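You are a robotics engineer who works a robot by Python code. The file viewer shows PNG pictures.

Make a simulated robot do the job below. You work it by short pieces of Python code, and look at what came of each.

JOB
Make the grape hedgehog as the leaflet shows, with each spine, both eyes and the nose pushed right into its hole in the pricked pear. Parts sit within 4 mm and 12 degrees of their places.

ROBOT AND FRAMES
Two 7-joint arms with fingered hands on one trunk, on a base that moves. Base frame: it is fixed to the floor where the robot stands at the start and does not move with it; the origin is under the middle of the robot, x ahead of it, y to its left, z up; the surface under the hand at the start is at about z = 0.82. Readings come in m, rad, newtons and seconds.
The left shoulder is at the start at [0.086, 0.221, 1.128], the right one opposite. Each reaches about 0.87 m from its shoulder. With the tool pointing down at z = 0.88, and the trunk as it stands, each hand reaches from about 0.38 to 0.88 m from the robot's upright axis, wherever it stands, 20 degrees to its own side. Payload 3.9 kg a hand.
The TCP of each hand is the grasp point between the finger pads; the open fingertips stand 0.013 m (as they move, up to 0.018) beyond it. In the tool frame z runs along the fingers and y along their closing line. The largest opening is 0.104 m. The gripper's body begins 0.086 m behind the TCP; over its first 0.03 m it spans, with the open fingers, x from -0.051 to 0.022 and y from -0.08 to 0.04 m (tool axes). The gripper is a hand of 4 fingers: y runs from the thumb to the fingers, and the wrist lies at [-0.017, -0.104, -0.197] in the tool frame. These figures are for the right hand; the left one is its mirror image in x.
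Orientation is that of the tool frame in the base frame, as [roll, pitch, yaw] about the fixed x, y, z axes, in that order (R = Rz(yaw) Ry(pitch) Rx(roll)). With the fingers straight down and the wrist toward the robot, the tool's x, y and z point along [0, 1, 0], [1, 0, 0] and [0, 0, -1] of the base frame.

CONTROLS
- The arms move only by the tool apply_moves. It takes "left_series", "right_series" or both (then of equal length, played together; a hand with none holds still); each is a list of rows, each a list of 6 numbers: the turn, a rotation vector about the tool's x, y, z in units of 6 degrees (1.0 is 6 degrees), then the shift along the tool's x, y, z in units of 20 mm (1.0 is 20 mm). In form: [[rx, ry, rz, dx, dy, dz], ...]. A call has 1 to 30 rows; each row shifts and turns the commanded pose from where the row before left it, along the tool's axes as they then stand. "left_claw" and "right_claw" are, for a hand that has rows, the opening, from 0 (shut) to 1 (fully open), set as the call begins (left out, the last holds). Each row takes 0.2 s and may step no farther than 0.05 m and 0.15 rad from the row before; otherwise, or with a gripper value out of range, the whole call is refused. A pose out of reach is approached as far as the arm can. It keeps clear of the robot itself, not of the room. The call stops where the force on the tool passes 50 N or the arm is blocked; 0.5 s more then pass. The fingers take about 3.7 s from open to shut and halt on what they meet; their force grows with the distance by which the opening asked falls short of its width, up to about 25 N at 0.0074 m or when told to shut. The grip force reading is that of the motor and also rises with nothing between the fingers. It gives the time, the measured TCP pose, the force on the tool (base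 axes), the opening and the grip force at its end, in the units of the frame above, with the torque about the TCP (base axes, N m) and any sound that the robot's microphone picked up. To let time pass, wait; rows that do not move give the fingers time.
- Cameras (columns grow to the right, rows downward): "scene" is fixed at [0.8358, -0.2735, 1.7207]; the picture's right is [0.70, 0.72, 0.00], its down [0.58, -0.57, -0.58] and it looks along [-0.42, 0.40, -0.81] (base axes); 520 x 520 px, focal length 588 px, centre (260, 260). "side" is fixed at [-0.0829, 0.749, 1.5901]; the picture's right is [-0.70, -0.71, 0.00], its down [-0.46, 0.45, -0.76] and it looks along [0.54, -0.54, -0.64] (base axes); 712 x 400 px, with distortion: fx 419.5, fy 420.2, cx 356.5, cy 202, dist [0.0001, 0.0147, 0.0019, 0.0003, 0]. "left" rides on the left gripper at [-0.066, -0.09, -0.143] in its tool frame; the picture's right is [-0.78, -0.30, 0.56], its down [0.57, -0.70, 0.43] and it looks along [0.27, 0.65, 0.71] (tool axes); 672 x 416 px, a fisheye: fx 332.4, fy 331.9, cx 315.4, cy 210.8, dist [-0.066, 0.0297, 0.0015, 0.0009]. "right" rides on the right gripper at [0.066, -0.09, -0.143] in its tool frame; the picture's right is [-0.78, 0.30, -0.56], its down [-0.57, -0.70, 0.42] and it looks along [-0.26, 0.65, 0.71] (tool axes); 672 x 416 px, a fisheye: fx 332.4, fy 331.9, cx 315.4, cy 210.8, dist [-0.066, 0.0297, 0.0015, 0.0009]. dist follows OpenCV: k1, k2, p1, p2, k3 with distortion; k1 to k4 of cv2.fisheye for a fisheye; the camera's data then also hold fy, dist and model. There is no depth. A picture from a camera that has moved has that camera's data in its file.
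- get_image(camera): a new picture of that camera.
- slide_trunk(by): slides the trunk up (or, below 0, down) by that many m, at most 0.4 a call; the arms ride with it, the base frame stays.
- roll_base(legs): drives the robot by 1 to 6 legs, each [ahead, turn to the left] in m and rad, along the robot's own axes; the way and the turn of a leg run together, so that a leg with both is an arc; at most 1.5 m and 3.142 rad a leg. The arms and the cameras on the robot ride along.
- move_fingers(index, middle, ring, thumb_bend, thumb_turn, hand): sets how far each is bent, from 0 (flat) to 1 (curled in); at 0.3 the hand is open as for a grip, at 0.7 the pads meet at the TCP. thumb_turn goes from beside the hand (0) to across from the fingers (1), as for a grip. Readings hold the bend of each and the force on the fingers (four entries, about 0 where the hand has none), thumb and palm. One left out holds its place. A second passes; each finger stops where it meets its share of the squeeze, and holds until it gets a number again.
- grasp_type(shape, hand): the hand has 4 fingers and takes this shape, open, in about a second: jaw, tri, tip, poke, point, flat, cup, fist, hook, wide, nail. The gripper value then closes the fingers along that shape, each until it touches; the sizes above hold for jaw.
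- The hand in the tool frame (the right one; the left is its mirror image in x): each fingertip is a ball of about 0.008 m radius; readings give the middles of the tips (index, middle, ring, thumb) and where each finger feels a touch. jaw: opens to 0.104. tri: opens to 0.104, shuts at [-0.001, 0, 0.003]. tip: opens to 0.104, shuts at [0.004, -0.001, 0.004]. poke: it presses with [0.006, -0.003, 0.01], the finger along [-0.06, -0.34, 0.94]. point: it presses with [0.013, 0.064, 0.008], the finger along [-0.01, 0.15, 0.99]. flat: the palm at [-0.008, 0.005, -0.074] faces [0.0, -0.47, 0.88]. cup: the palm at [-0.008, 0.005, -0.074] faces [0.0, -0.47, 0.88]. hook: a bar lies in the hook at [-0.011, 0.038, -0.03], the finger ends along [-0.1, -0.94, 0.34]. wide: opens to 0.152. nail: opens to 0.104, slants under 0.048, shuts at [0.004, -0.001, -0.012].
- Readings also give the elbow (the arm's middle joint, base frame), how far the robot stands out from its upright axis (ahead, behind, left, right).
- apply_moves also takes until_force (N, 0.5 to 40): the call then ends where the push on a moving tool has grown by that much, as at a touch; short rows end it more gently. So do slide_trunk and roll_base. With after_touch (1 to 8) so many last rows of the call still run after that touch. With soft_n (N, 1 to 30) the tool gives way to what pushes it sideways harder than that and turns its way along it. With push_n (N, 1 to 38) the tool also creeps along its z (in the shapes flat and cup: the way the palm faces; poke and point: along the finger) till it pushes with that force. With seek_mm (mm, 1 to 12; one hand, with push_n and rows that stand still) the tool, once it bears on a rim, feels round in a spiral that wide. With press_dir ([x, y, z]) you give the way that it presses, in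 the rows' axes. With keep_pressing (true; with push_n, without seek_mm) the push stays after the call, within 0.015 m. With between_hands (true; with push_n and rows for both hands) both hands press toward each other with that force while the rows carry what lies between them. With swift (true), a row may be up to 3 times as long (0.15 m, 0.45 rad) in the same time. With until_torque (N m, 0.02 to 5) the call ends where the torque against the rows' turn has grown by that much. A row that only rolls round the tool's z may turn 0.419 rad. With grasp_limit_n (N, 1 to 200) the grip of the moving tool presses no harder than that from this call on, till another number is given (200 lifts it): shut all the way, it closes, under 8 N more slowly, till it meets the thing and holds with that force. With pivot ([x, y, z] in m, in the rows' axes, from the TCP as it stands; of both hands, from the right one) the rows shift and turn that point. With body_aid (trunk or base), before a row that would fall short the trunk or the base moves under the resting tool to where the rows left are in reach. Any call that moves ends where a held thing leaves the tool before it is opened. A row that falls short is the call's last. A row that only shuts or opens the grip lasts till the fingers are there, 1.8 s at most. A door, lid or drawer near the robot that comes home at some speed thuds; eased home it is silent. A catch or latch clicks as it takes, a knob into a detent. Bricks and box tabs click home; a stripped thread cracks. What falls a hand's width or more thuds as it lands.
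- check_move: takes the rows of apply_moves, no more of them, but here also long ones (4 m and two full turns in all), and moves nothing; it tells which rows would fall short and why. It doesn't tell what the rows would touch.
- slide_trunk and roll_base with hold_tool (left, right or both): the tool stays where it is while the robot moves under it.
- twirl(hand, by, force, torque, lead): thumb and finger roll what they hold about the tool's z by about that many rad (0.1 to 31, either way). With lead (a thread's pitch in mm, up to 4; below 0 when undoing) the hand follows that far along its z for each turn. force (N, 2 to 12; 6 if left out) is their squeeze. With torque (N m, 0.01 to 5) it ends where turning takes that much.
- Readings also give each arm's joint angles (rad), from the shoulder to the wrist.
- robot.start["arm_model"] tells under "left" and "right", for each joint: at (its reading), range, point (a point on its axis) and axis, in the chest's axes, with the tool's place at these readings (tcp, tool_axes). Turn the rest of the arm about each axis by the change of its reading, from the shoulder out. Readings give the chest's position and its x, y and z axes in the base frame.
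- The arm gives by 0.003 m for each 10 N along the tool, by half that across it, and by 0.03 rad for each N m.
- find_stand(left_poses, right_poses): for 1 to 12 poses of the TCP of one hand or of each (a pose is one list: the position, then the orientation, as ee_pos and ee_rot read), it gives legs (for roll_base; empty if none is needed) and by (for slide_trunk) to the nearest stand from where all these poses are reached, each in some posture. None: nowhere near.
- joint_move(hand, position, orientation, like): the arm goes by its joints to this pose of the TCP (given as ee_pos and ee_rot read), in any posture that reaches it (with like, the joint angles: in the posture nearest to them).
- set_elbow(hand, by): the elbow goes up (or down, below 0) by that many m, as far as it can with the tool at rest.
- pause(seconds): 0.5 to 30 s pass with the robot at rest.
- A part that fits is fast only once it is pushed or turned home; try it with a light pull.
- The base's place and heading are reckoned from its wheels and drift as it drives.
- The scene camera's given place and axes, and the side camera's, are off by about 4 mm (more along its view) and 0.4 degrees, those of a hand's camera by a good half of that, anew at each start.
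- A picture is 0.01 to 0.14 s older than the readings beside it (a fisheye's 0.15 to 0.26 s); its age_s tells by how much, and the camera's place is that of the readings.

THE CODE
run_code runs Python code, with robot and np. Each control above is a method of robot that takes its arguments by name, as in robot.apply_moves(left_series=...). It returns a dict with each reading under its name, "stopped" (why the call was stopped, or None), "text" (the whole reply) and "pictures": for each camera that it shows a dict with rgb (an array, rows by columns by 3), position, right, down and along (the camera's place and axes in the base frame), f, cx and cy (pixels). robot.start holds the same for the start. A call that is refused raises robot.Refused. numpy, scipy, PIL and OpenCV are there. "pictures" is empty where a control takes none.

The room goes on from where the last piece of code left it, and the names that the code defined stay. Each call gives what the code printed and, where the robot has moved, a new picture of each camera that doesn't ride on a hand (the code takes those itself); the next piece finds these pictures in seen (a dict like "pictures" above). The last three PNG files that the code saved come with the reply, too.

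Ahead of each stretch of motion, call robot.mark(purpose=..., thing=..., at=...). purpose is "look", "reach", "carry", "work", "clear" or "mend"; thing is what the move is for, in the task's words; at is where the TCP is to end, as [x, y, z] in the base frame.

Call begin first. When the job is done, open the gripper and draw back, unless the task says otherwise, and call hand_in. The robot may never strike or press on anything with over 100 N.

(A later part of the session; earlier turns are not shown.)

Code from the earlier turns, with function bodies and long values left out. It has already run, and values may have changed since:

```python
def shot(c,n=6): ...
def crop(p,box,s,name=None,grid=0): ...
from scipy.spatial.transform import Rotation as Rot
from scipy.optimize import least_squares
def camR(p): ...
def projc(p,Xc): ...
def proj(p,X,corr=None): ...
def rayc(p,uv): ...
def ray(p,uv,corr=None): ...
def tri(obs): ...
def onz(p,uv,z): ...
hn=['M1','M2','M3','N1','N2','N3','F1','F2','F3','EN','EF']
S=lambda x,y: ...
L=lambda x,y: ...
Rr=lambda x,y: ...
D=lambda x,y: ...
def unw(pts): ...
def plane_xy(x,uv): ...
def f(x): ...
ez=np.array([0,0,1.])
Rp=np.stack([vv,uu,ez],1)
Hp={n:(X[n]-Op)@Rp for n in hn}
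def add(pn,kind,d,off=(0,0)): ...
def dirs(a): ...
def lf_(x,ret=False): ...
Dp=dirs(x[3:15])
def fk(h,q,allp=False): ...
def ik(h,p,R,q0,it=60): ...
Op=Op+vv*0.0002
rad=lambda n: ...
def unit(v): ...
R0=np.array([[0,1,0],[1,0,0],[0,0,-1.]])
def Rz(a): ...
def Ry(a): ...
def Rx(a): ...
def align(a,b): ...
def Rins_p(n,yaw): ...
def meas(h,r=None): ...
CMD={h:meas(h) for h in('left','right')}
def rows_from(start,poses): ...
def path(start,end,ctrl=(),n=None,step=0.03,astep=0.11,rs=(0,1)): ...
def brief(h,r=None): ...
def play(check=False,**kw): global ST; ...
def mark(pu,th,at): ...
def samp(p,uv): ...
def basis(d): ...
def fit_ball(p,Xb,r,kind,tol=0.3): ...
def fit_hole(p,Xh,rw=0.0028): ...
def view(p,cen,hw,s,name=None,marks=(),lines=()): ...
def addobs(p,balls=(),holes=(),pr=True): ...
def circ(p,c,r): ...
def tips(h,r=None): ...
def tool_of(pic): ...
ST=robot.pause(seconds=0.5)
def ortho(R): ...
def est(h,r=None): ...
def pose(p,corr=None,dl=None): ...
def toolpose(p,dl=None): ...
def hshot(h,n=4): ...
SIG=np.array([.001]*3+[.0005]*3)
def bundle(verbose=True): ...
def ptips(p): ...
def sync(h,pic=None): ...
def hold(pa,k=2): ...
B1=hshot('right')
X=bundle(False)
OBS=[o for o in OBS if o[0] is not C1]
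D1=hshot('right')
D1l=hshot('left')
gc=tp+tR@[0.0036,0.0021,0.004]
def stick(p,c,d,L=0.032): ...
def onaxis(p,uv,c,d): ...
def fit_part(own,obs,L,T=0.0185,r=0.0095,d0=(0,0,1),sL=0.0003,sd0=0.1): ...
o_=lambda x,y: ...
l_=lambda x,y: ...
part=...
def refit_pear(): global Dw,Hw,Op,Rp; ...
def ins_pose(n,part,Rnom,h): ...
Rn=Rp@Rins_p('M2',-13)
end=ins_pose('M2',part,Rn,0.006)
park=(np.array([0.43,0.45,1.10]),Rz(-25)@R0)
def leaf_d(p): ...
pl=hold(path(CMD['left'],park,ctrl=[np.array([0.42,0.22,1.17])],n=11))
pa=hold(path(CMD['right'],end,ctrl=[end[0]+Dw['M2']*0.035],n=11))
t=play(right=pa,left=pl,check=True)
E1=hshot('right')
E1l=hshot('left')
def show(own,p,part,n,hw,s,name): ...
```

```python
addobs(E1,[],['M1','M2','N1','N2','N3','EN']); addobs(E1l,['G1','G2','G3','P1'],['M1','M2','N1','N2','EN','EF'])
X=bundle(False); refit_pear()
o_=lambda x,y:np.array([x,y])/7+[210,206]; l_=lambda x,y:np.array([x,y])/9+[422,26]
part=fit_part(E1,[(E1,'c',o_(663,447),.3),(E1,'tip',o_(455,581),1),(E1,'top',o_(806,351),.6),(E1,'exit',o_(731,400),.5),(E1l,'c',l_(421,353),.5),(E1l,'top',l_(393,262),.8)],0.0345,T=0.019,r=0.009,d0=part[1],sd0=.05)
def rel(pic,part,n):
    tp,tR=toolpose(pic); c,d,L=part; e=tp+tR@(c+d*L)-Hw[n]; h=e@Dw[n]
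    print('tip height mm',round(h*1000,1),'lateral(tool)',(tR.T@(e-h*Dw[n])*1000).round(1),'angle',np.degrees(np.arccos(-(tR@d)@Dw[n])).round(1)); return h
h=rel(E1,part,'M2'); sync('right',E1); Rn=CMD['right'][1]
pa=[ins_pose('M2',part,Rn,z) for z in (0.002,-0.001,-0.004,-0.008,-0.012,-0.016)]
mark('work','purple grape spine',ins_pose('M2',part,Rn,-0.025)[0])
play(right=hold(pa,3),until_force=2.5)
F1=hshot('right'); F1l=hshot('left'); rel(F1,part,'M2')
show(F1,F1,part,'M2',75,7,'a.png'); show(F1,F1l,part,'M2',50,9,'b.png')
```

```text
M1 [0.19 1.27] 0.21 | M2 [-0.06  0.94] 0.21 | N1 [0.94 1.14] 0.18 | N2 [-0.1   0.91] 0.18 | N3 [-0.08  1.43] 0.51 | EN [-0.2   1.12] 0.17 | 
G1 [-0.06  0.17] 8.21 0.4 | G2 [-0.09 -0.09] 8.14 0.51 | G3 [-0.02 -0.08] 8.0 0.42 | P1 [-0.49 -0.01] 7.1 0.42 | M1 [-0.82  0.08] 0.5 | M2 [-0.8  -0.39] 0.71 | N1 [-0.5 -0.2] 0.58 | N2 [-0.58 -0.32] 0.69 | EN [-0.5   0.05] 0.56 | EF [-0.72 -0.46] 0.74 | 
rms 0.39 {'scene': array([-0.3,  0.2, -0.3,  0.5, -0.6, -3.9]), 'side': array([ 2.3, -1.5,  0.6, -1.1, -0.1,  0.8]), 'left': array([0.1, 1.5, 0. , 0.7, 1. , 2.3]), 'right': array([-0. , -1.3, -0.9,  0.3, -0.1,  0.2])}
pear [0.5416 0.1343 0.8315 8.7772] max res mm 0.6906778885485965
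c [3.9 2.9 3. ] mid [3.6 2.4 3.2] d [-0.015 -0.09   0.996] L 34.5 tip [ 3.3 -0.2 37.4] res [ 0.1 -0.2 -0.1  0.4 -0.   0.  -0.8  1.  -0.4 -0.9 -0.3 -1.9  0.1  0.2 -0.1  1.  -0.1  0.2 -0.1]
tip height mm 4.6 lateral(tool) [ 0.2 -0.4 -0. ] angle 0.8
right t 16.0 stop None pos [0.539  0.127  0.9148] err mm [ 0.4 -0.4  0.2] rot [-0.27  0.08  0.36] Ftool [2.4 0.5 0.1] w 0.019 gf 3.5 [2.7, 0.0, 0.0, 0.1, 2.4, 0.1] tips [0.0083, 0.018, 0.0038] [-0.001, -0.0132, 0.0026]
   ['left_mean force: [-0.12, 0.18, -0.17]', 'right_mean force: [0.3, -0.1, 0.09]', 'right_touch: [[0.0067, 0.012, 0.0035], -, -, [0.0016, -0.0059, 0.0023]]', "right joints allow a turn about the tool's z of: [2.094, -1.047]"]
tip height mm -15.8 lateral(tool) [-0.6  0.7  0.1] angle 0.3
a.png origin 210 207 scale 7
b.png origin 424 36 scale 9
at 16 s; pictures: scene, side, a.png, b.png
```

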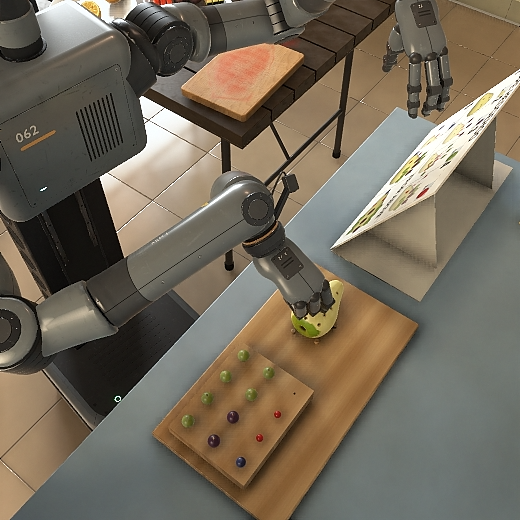

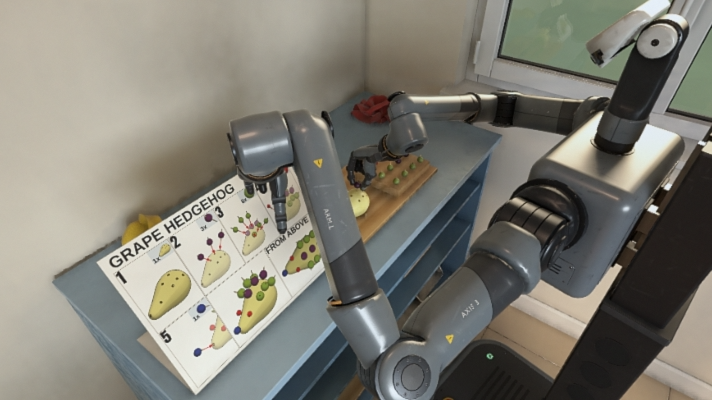

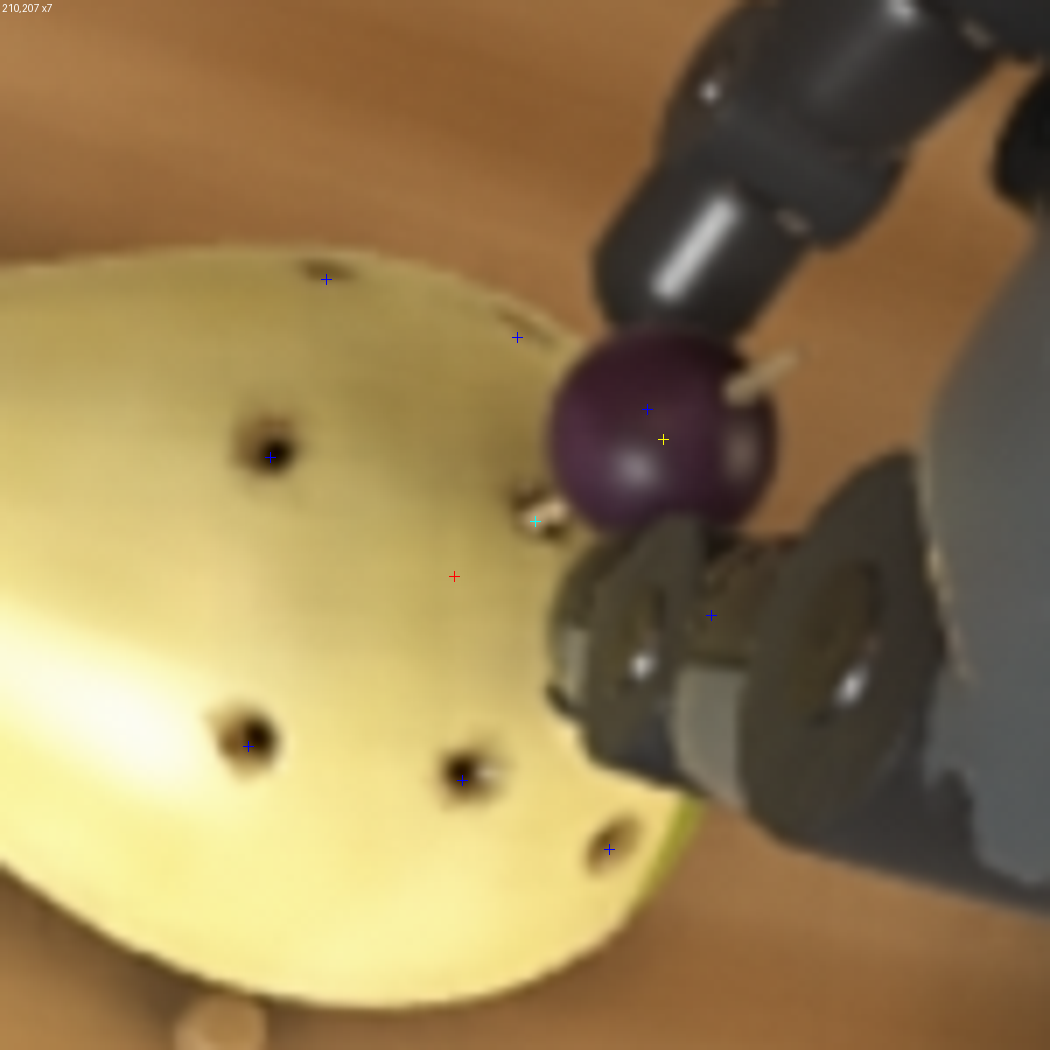

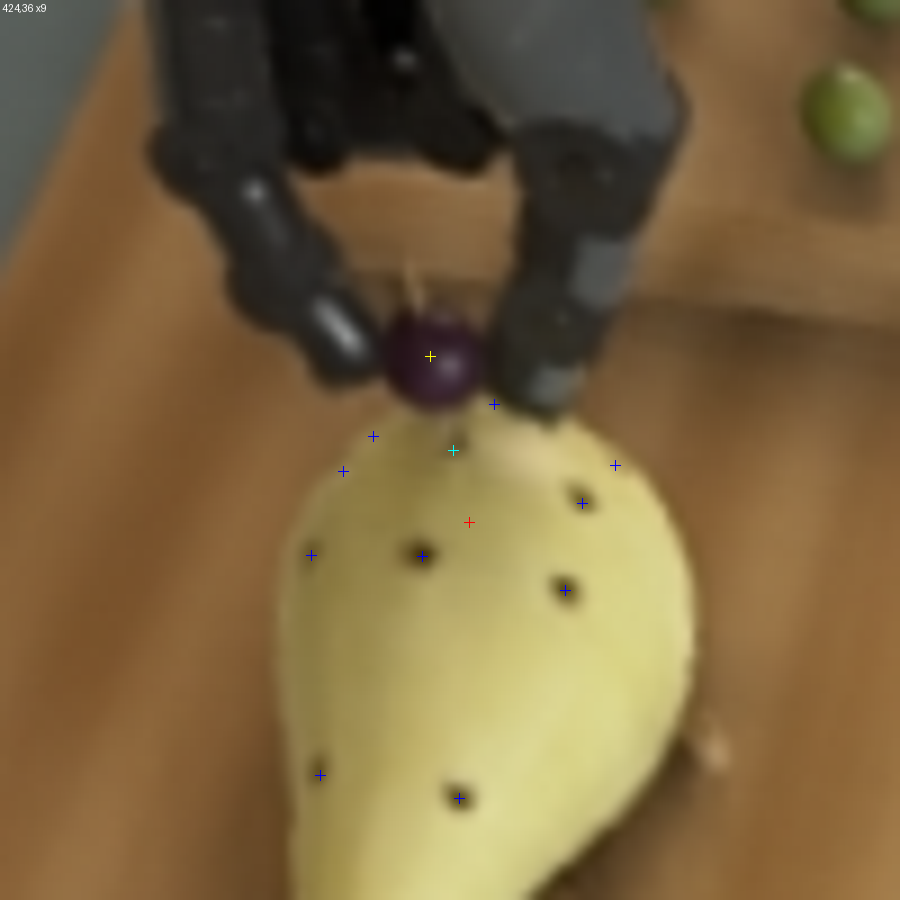

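```python
def locate(p,balls=(),holes=(),keep=True,pr=True):
    # refine this picture's tool pose on the known landmarks
    global OBS
    for it in range(2):
        OBS=[o for o in OBS if o[0] is not p]
        addobs(p,balls,holes,pr=pr and it==1); ob=[o for o in OBS if o[0] is p]
        if not ob: print('no landmarks'); return
        Xs=np.array([X[o[1]] for o in ob]); uv=np.array([o[2] for o in ob]); sg=np.array([o[3] for o in ob])[:,None]*1.3
        def f(dl):
            R,t=pose(p,None,dl); return np.r_[((projc(p,(Xs-t)@R)-uv)/sg).ravel(),dl/SIG]
        s=least_squares(f,np.zeros(6),x_scale=1e-3,loss='soft_l1',f_scale=1.5); p['dl']=s.x
    if pr: print('dl',(s.x*1000).round(1))
    if not keep: OBS=[o for o in OBS if o[0] is not p]
locate(F1,[],['M1','N1','N2','N3','EN']); rel(F1,part,'M2'); sync('right',F1)
pa=[ins_pose('M2',part,Rn,z) for z in (-0.019,-0.022,-0.024,-0.0255,-0.027)]
play(right=hold(pa,3),until_force=5)
G1_=hshot('right'); G1l=hshot('left'); locate(G1_,[],['M1','N1','N2','N3','EN'],keep=False); rel(G1_,part,'M2')
show(G1_,G1_,part,'M2',75,7,'a.png'); show(G1_,G1l,part,'M2',50,9,'b.png')
```

```text
M1 [0.29 0.03] 0.11 | N1 [ 0.3 -0.1] 0.15 | N2 [-0.23 -0.15] 0.18 | N3 [-0.3   0.17] 0.47 | EN [ 0.05 -0.17] 0.15 | 
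dl [-0.1  0.1  0.2 -0.7  0.  -0.1]
tip height mm -16.0 lateral(tool) [-0.6  0.  -0. ] angle 0.2
right t 17.8 stop None pos [0.5388 0.1288 0.9042] err mm [ 0.4 -0.3  0.4] rot [-0.11  0.11 -0.21] Ftool [-0.3  0.7 -2.2] w 0.0193 gf 3.1 [3.3, 0.0, 0.1, 0.0, 3.4, 0.1] tips [0.0083, 0.018, 0.0038] [-0.001, -0.0132, 0.0026]
   ['left_mean force: [-0.11, 0.25, 0.25]', 'right_mean force: [-0.01, -0.35, 1.4]', 'right_touch: [[0.0065, 0.0119, 0.003], -, -, [0.0022, -0.0065, 0.0026]]', "right joints allow a turn about the tool's z of: [1.92, -1.047]"]
M1 [0.09 0.55] 0.14 | N1 [0.33 0.2 ] 0.11 | N2 [-0.41 -0.03] 0.18 | N3 [-0.58 -7.34] 0.3 | EN [0.25 0.08] 0.15 | 
dl [-0.   0.1 -0.1 -0.  -0.4  1. ]
tip height mm -25.2 lateral(tool) [0.2 0.  0. ] angle 0.1
a.png origin 210 207 scale 7
b.png origin 425 42 scale 9
at 18 s; pictures: scene, side, a.png, b.png
```

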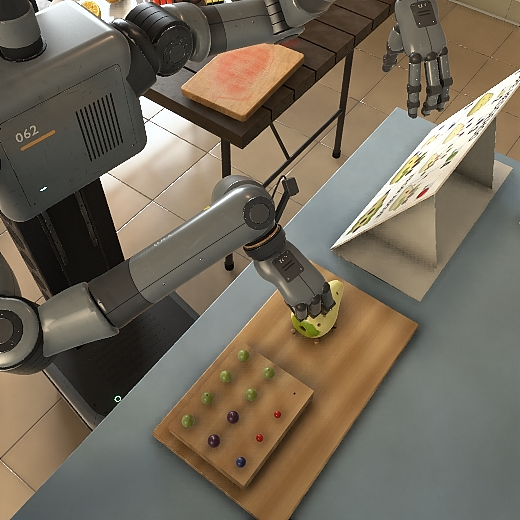

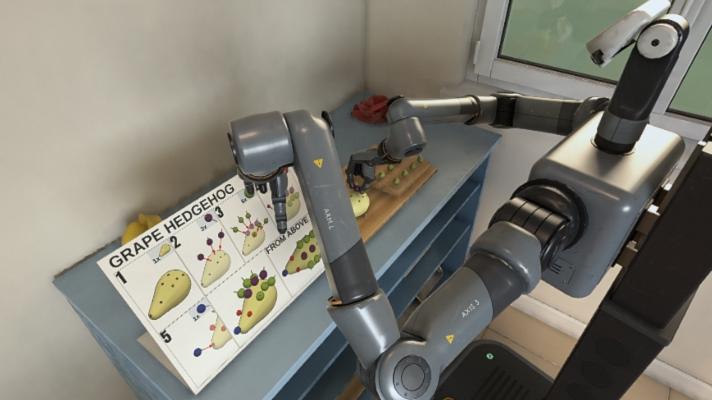

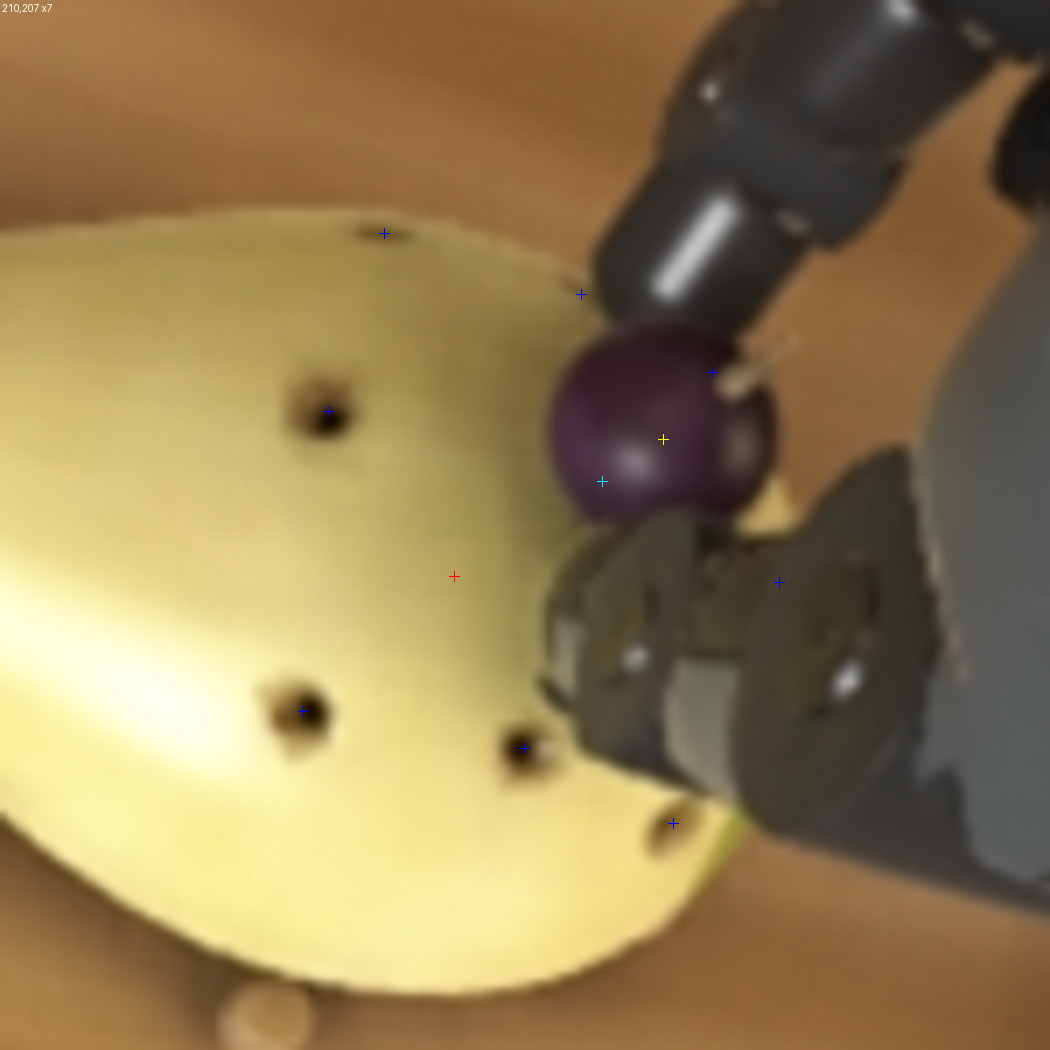

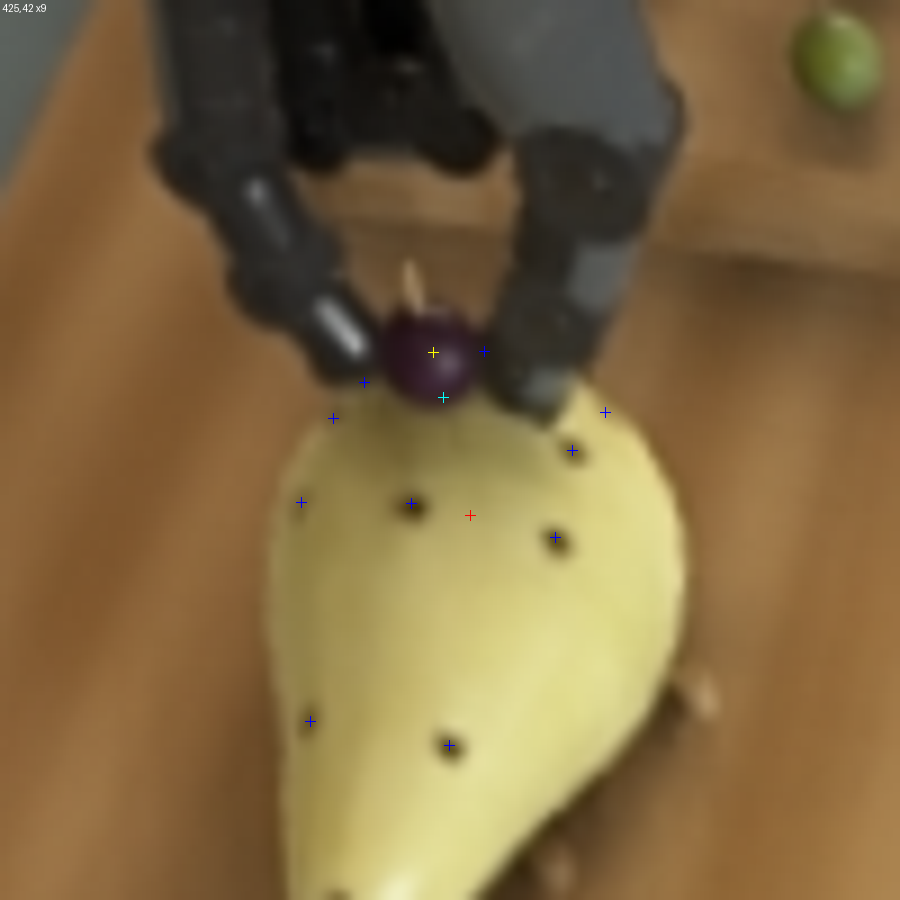

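```python
def brief(h,r=None):
    r=r or ST; p,R=est(h,r); F=r.get(h+'_mean force',r[h+'_force'])
    print(h,'t',r['time_s'],'stop',r['stopped'],'pos',p,'err(tool) mm',(R.T@(p-CMD[h][0])*1000).round(1),'rot',np.degrees(Rot.from_matrix(CMD[h][1].T@R).as_rotvec()).round(1),'Ftool',(R.T@F).round(1),'w',r[h+'_grip_width'],'gf',r[h+'_finger_force'],r[h+'_finger forces'],'tips',r[h+'_fingertips'][0],r[h+'_fingertips'][3])
    ex=[l for l in r['text'].split('\n') if l.split(':')[0] not in robot.start and 'mean force' not in l and 'joints allow' not in l]
    if ex: print('  ',ex)
pa=[ins_pose('M2',part,Rn,z) for z in (-0.028,-0.029)]
play(right=hold(pa,4),until_force=5)
H1=hshot('right'); H1l=hshot('left'); locate(H1,[],['M1','N1','N2','EN'],keep=False); rel(H1,part,'M2')
show(H1,H1,part,'M2',75,7,'a.png'); show(H1,H1l,part,'M2',50,9,'b.png')
def seat(p,n,kind):
    r_=rad(n); o=fit_ball(p,Hw[n]+Dw[n]*(r_+.0005),r_,kind)
    if o is None: print(n,'no fit'); return
    a,b=onaxis(p,o[0],Hw[n],Dw[n]); print(p['name'],n,'centre above hole mm',round(a*1000,1),'off axis',round(b*1000,1),'r',round(o[1]*1000,1),'q',round(o[2],2)); return a
for p in (G1_,H1,G1l,H1l): seat(p,'M2','P')
```

```text
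right t 19.2 stop None pos [0.5376 0.1296 0.904 ] err(tool) mm [ 0.5 -0.6 -2.2] rot [-0.2  0.1 -0.2] Ftool [ 0.6  0.1 -3.6] w 0.0177 gf 7.9 [7.5, 0.0, 0.0, 0.0, 7.2, 0.0] tips [0.0078, 0.0167, 0.0029] [0.0002, -0.0119, 0.0029]
   ['right_touch: [[0.0068, 0.0123, 0.0029], -, -, [0.0023, -0.005, 0.0018]]']
M1 [-0.12  0.63] 0.11 | N1 [0.19 0.04] 0.1 | N2 [-0.66 -0.21] 0.17 | EN [ 0.1  -0.09] 0.13 | 
dl [ 0.   0.   0.   0.6 -0.4  0.8]
tip height mm -25.9 lateral(tool) [ 0.3 -0.1 -0. ] angle 0.2
a.png origin 210 207 scale 7
b.png origin 425 42 scale 9
right M2 centre above hole mm 9.6 off axis 0.5 r 9.1 q 0.56
right M2 centre above hole mm 9.2 off axis 0.4 r 9.1 q 0.5
left M2 centre above hole mm 8.5 off axis 0.4 r 8.0 q 0.53
left M2 centre above hole mm 7.0 off axis 0.6 r 8.2 q 0.47
at 19 s; pictures: scene, side, a.png, b.png
```

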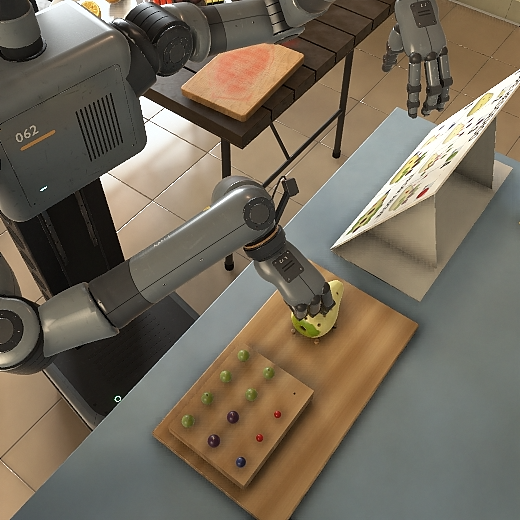

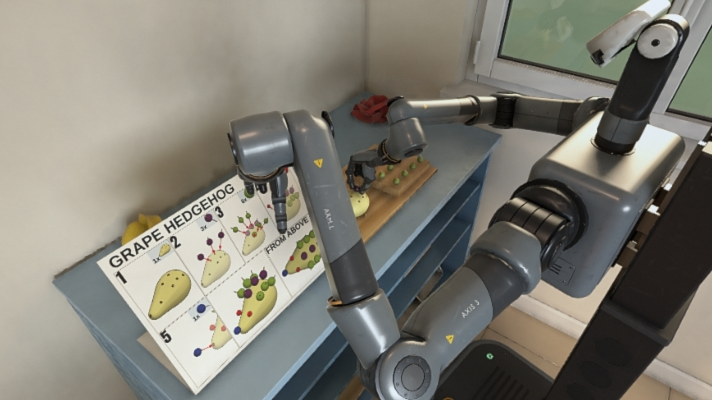

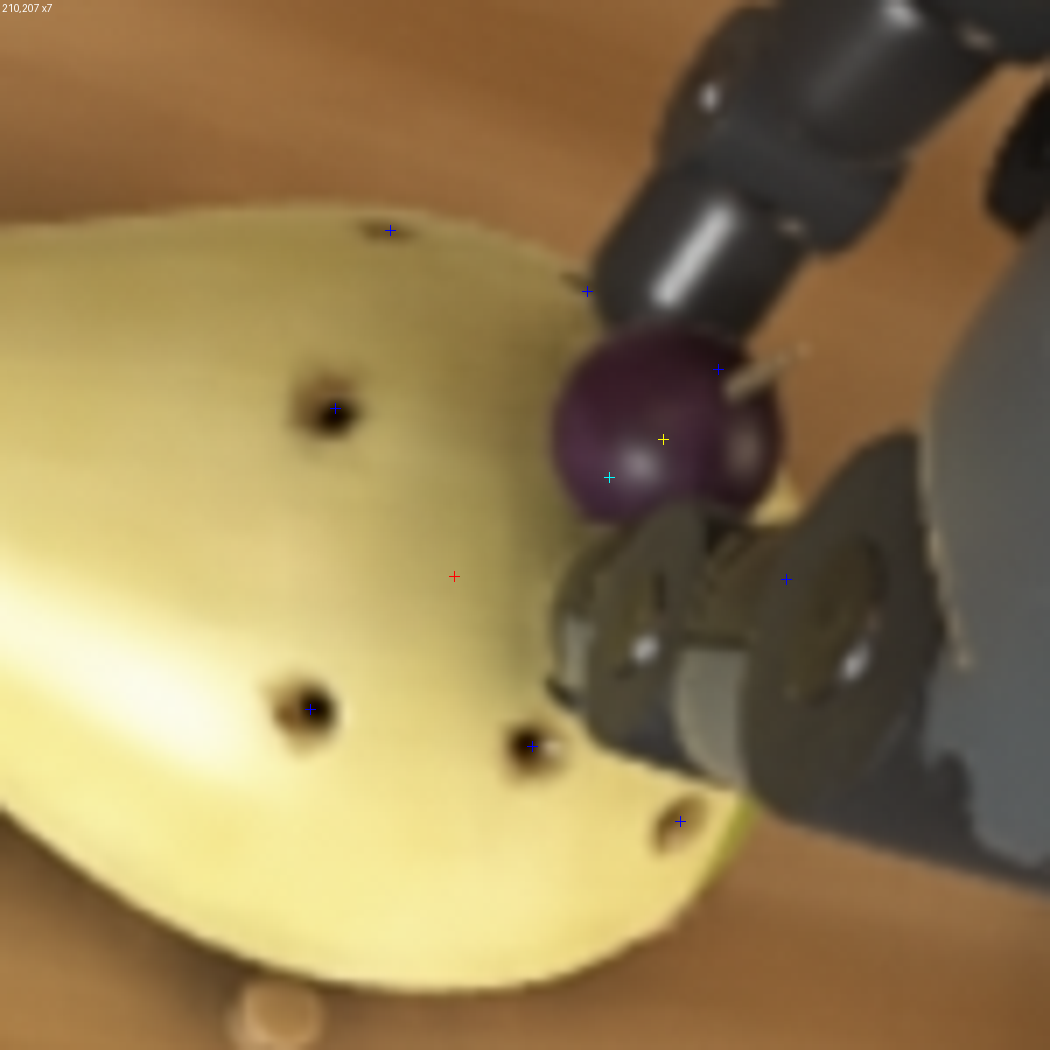

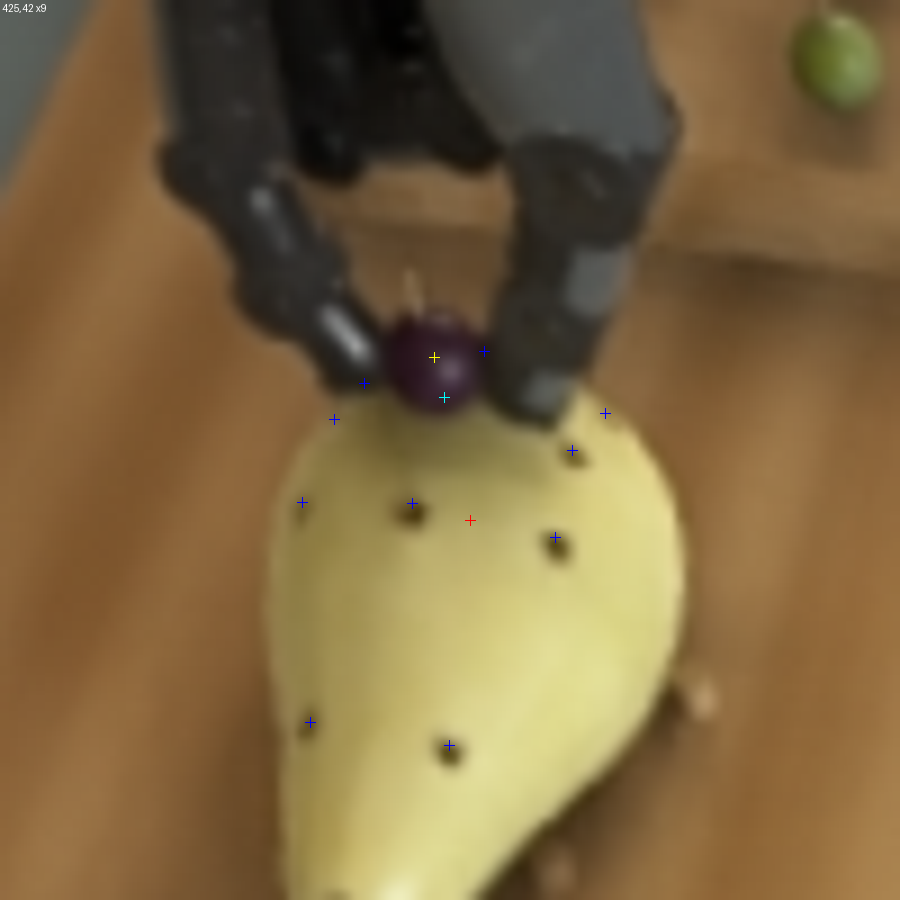

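```python
pa=[ins_pose('M2',part,Rn,z) for z in (-0.026,-0.024,-0.0225)]
play(right=hold(pa,4))
I1=hshot('right'); I1l=hshot('left'); locate(I1,[],['M1','N1','N2','EN'],keep=False); rel(I1,part,'M2')
show(I1,I1,part,'M2',75,7,'a.png'); show(I1,I1l,part,'M2',50,9,'b.png')
for p in (I1,I1l): seat(p,'M2','P')
for p in (E1l,F1l,G1l,H1l,I1l): print([fit_hole(p,X[n])[0].round(2) for n in ('M1','N1','EN')])
```

```text
right t 20.7 stop None pos [0.5381 0.1293 0.9095] err(tool) mm [ 1.1 -0.4 -1.1] rot [-0.1  0.  -0.2] Ftool [ 0.2 -0.1  0. ] w 0.0187 gf 3.9 [2.7, 0.0, 0.1, 0.0, 3.0, 0.0] tips [0.0077, 0.0173, 0.0031] [-0.0003, -0.0133, 0.0027]
   ['right_touch: [[0.007, 0.011, 0.0023], -, -, [0.0021, -0.0063, 0.0036]]']
M1 [0.13 0.17] 0.14 | N1 [ 0.18 -0.02] 0.09 | N2 [-0.32 -0.28] 0.17 | EN [-0.31 -0.07] 0.16 | 
dl [-0.1  0.   0.  -0.1 -1.1  0. ]
tip height mm -21.2 lateral(tool) [-0.1 -0.5 -0. ] angle 0.1
a.png origin 210 207 scale 7
b.png origin 425 40 scale 9
right M2 centre above hole mm 13.0 off axis 0.0 r 9.3 q 0.53
left M2 centre above hole mm 12.6 off axis 0.5 r 8.2 q 0.58
[array([470.46,  98.32]), array([486.53, 101.99]), array([474.72, 125.06])]
[array([470.81,  97.62]), array([486.79, 101.47]), array([475.  , 124.67])]
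[array([470.88,  98.38]), array([486.81, 102.13]), array([474.94, 125.15])]
[array([470.9 ,  99.07]), array([486.81, 102.74]), array([474.88, 125.75])]
[array([470.71,  98.08]), array([486.72, 101.92]), array([474.86, 125.02])]
at 21 s; pictures: scene, side, a.png, b.png
```

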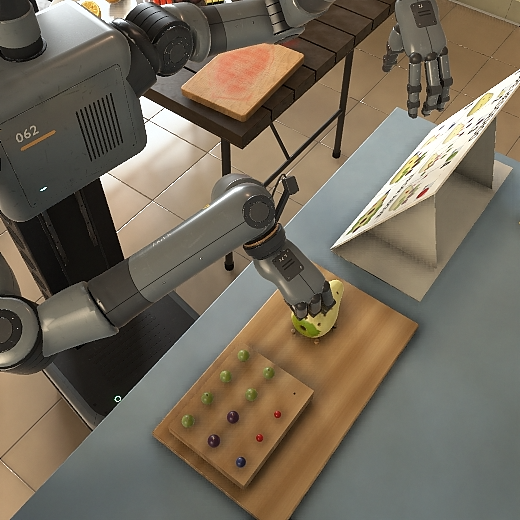

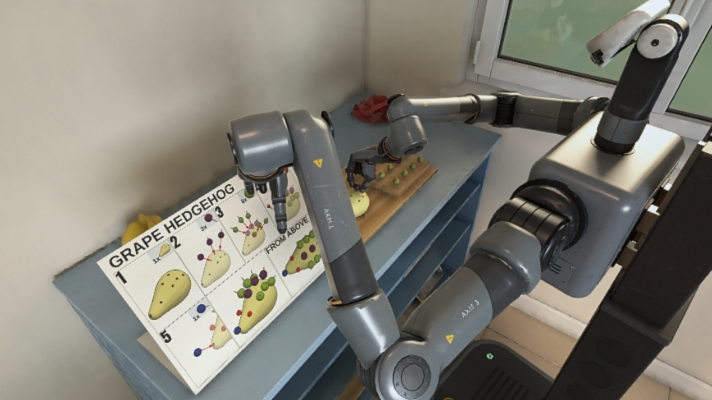

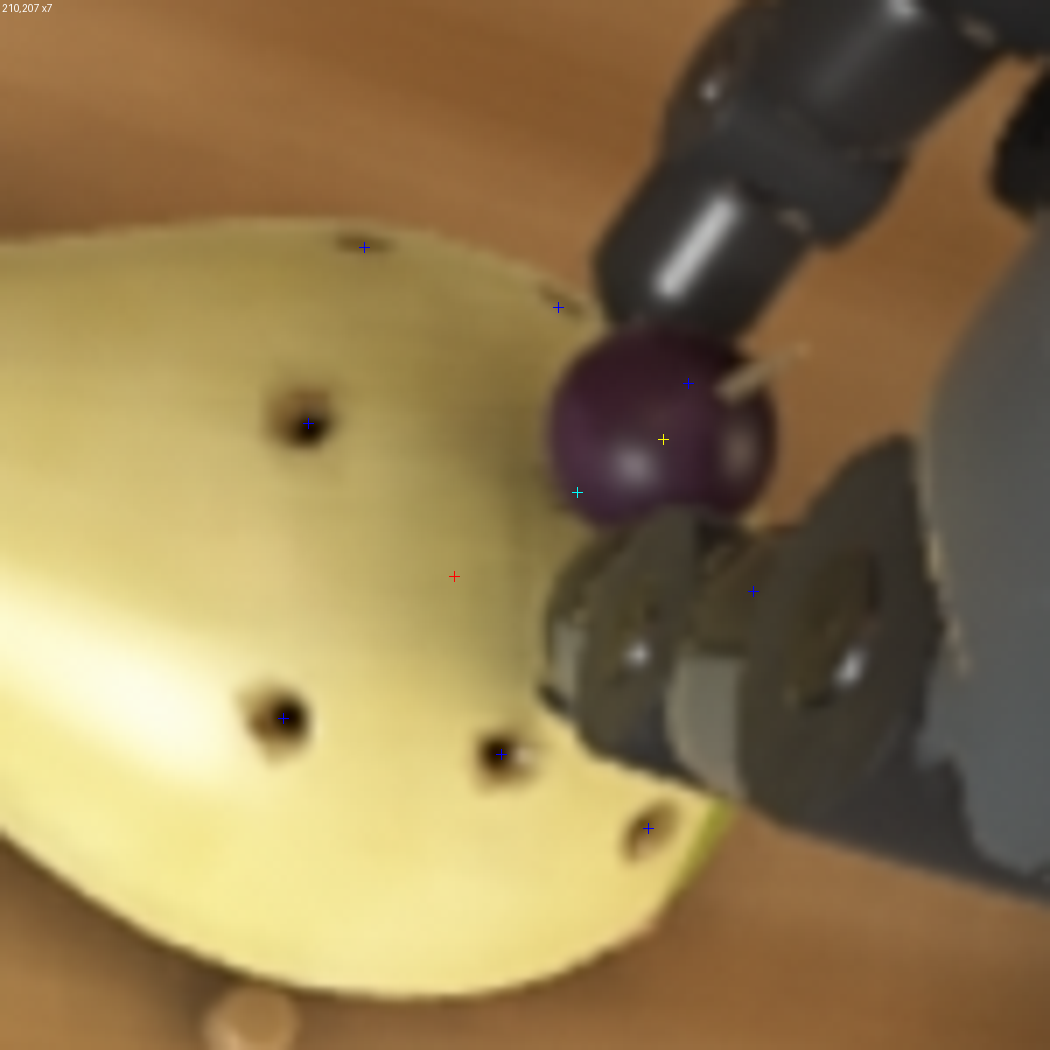

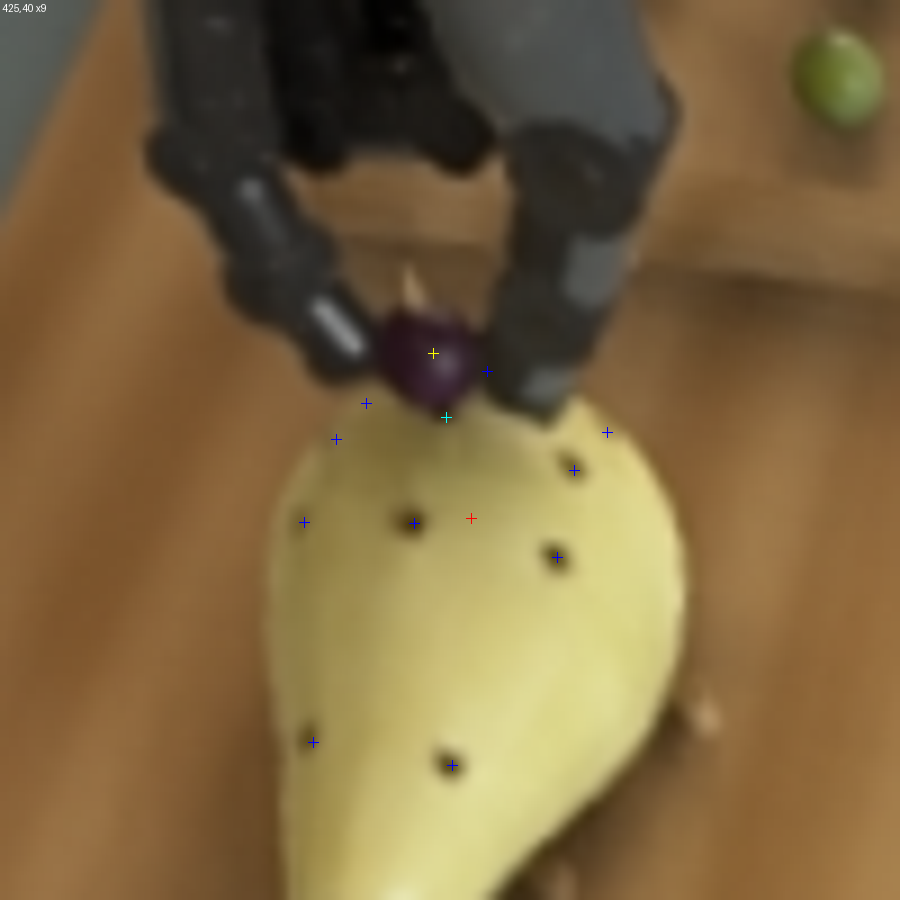

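```python
sync('right',I1)
mark('work','purple grape spine',ins_pose('M2',part,Rn,-0.026)[0])
pa=[ins_pose('M2',part,Rn,z) for z in (-0.016,-0.008,-0.001,0.002,0.002,-0.001,-0.005,-0.011,-0.017,-0.022)]
play(right=pa,right_claw=0,grasp_limit_n=16)
pa=[ins_pose('M2',part,Rn,z) for z in (-0.025,-0.027,-0.029,-0.031,-0.033)]
play(right=hold(pa,4),until_force=9)
J1=hshot('right'); J1l=hshot('left'); locate(J1,[],['M1','N1','N2','EN'],keep=False); rel(J1,part,'M2')
show(J1,J1,part,'M2',75,7,'a.png'); show(J1,J1l,part,'M2',50,9,'b.png')
for p in (J1,J1l): seat(p,'M2','P')
print([fit_hole(J1l,X[n])[0].round(2) for n in ('M1','N1','EN')])
```

```text
right t 23.1 stop None pos [0.5385 0.1289 0.9082] err(tool) mm [ 0.5 -0.1  0.6] rot [ 0.3  0.4 -0.1] Ftool [ 1.6 -0.3  0.1] w 0.0153 gf 7.5 [5.9, 0.0, 0.1, 0.1, 5.9, 0.0] tips [0.0075, 0.0179, 0.004] [0.0003, -0.0121, 0.0036]
   ['right_touch: [[0.0071, 0.012, 0.0027], -, -, [0.0018, -0.0063, 0.0033]]']
right t 25.1 stop None pos [0.5388 0.1306 0.902 ] err(tool) mm [ 1.4  0.7 -4. ] rot [ 0.1  0.6 -0.1] Ftool [ 0.9  0.2 -7.8] w 0.0171 gf 16.1 [15.2, 0.0, 0.1, 0.0, 15.4, 0.1] tips [0.008, 0.017, 0.003] [-0.0012, -0.0108, 0.0023]
   ['right_touch: [[0.0074, 0.0119, 0.0025], -, -, [0.0023, -0.0058, 0.0033]]']
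M1 [-0.52  0.44] 0.16 | N1 [ 0.26 -0.26] 0.14 | N2 [-0.76 -0.98] 0.12 | EN [0.44 0.31] 0.13 | 
dl [ 0.1  0.  -0.1 -0.3 -1.8  0.6]
tip height mm -28.0 lateral(tool) [-0.   0.1  0. ] angle 0.6
a.png origin 210 207 scale 7
b.png origin 426 43 scale 9
right M2 centre above hole mm 9.3 off axis 0.3 r 9.0 q 0.47
left M2 centre above hole mm 5.9 off axis 2.1 r 8.1 q 0.39
[array([470.13, 100.23]), array([486.04, 103.73]), array([474.55, 126.65])]
at 25 s; pictures: scene, side, a.png, b.png
```

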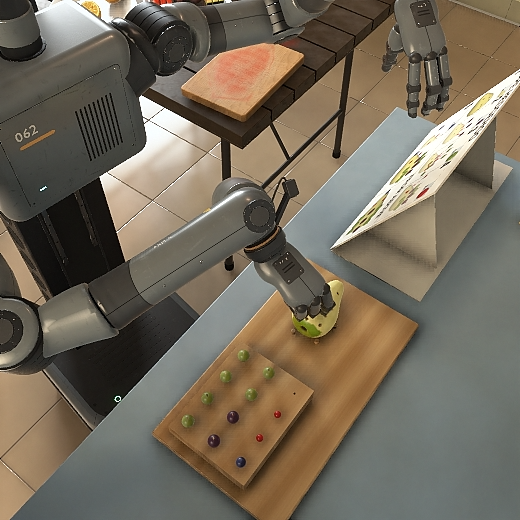

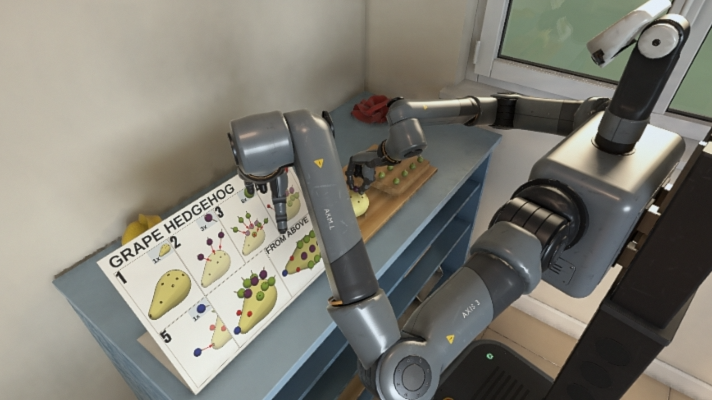

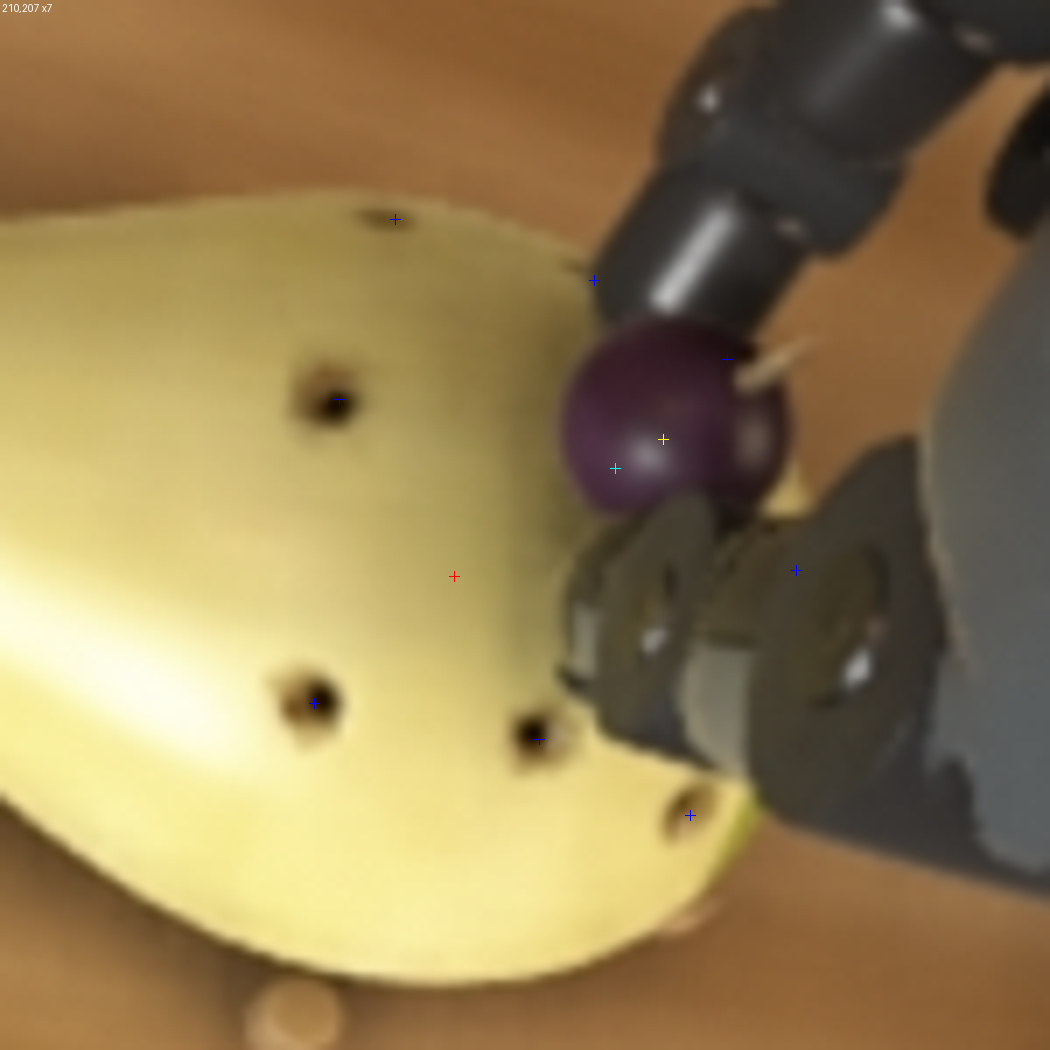

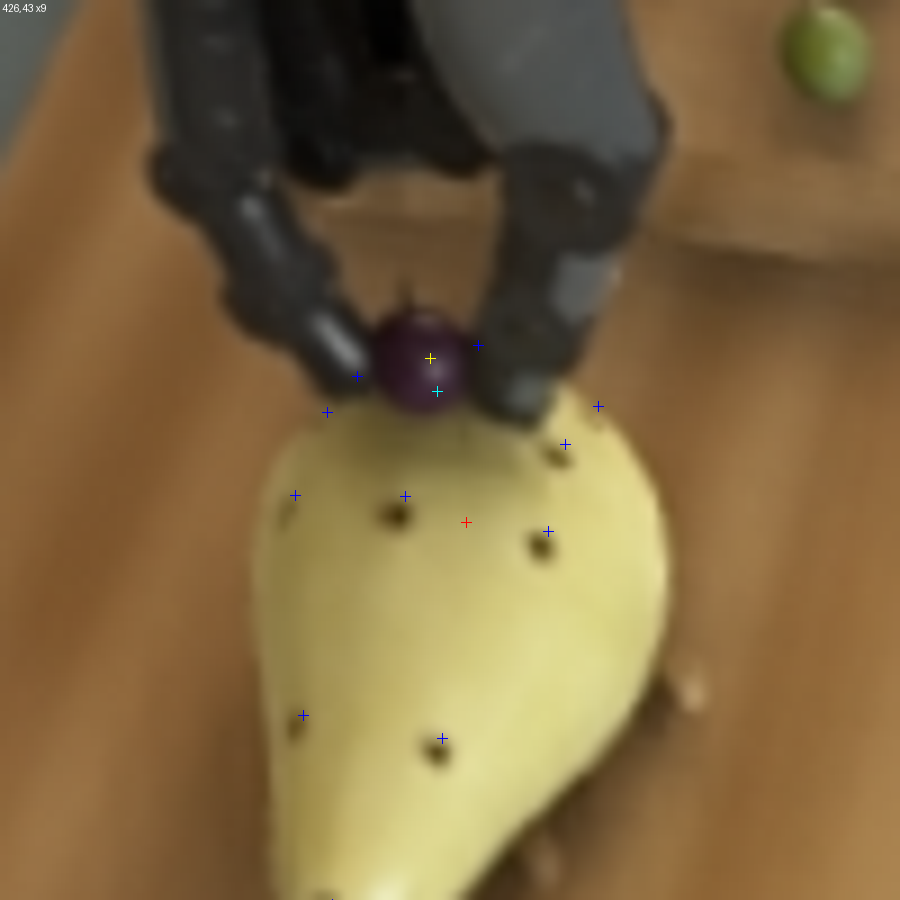

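```python
SIG0=SIG.copy()
for zs in [(-0.030,-0.027,-0.0255),(-0.0245,),(-0.0235,)]:
    play(right=hold([ins_pose('M2',part,Rn,z) for z in zs],5))
    K1=hshot('right'); K1l=hshot('left'); SIG=SIG0*4; locate(K1,[],['M1','N1','N2','EN'],keep=False,pr=False); SIG=SIG0; print(K1['dl']*1000)
    a=seat(K1,'M2','P'); print([fit_hole(K1l,X[n])[0].round(2) for n in ('M1','N1','EN')])
    if a>0.0108 or ST['right_mean force'][2]<-0.8: break
show(K1,K1,part,'M2',75,7,'a.png'); show(K1,K1l,part,'M2',50,9,'b.png')
```

```text
right t 26.8 stop None pos [0.5388 0.1291 0.906 ] err(tool) mm [ 0.4  0.4 -0.6] rot [ 0.3  0.4 -0.1] Ftool [ 0.3  0.3 -1.2] w 0.0164 gf 7.2 [6.4, 0.1, 0.0, 0.0, 6.1, 0.0] tips [0.0082, 0.0166, 0.0041] [0.0004, -0.0125, 0.003]
   ['right_touch: [[0.0071, 0.0117, 0.0028], -, -, [0.0028, -0.0062, 0.0032]]']
[ 0.3857 -0.3243 -1.8561 -0.7957 -0.3536  0.2953]
right M2 centre above hole mm 10.2 off axis 0.6 r 9.2 q 0.49
[array([470.62,  98.43]), array([486.59, 102.13]), array([474.93, 125.28])]
right t 28.1 stop None pos [0.5395 0.1293 0.9065] err(tool) mm [ 0.7  1.1 -0.1] rot [ 0.3  0.5 -0.1] Ftool [-0.4 -0.1 -0.4] w 0.0163 gf 7.1 [6.3, 0.0, 0.0, 0.0, 6.2, 0.0] tips [0.0082, 0.0166, 0.0041] [0.0004, -0.0125, 0.003]
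   ['right_touch: [[0.0067, 0.0122, 0.0031], -, -, [0.0028, -0.0054, 0.003]]']
[ 0.071  -0.1921 -1.2378 -1.4347 -0.5212 -0.0534]
right M2 centre above hole mm 10.0 off axis 0.6 r 9.2 q 0.47
[array([470.54,  98.2 ]), array([486.47, 101.87]), array([474.87, 124.99])]
right t 29.4 stop None pos [0.5391 0.1286 0.9062] err(tool) mm [-0.1  0.6  1. ] rot [ 0.3  0.4 -0. ] Ftool [ 0.1  0.6 -0.8] w 0.0158 gf 6.9 [6.2, 0.1, 0.0, 0.0, 5.7, 0.0] tips [0.0082, 0.0166, 0.0041] [0.0001, -0.0122, 0.003]
   ['right_touch: [[0.0071, 0.0122, 0.0036], -, -, [0.002, -0.0062, 0.0039]]']
[ 0.1783 -0.2064 -1.2309 -1.4701 -0.1503  0.2735]
right M2 centre above hole mm 10.0 off axis 0.2 r 9.1 q 0.49
[array([470.57,  98.08]), array([486.54, 101.77]), array([474.87, 124.91])]
a.png origin 210 207 scale 7
b.png origin 426 42 scale 9
at 29 s; pictures: scene, side, a.png, b.png
```

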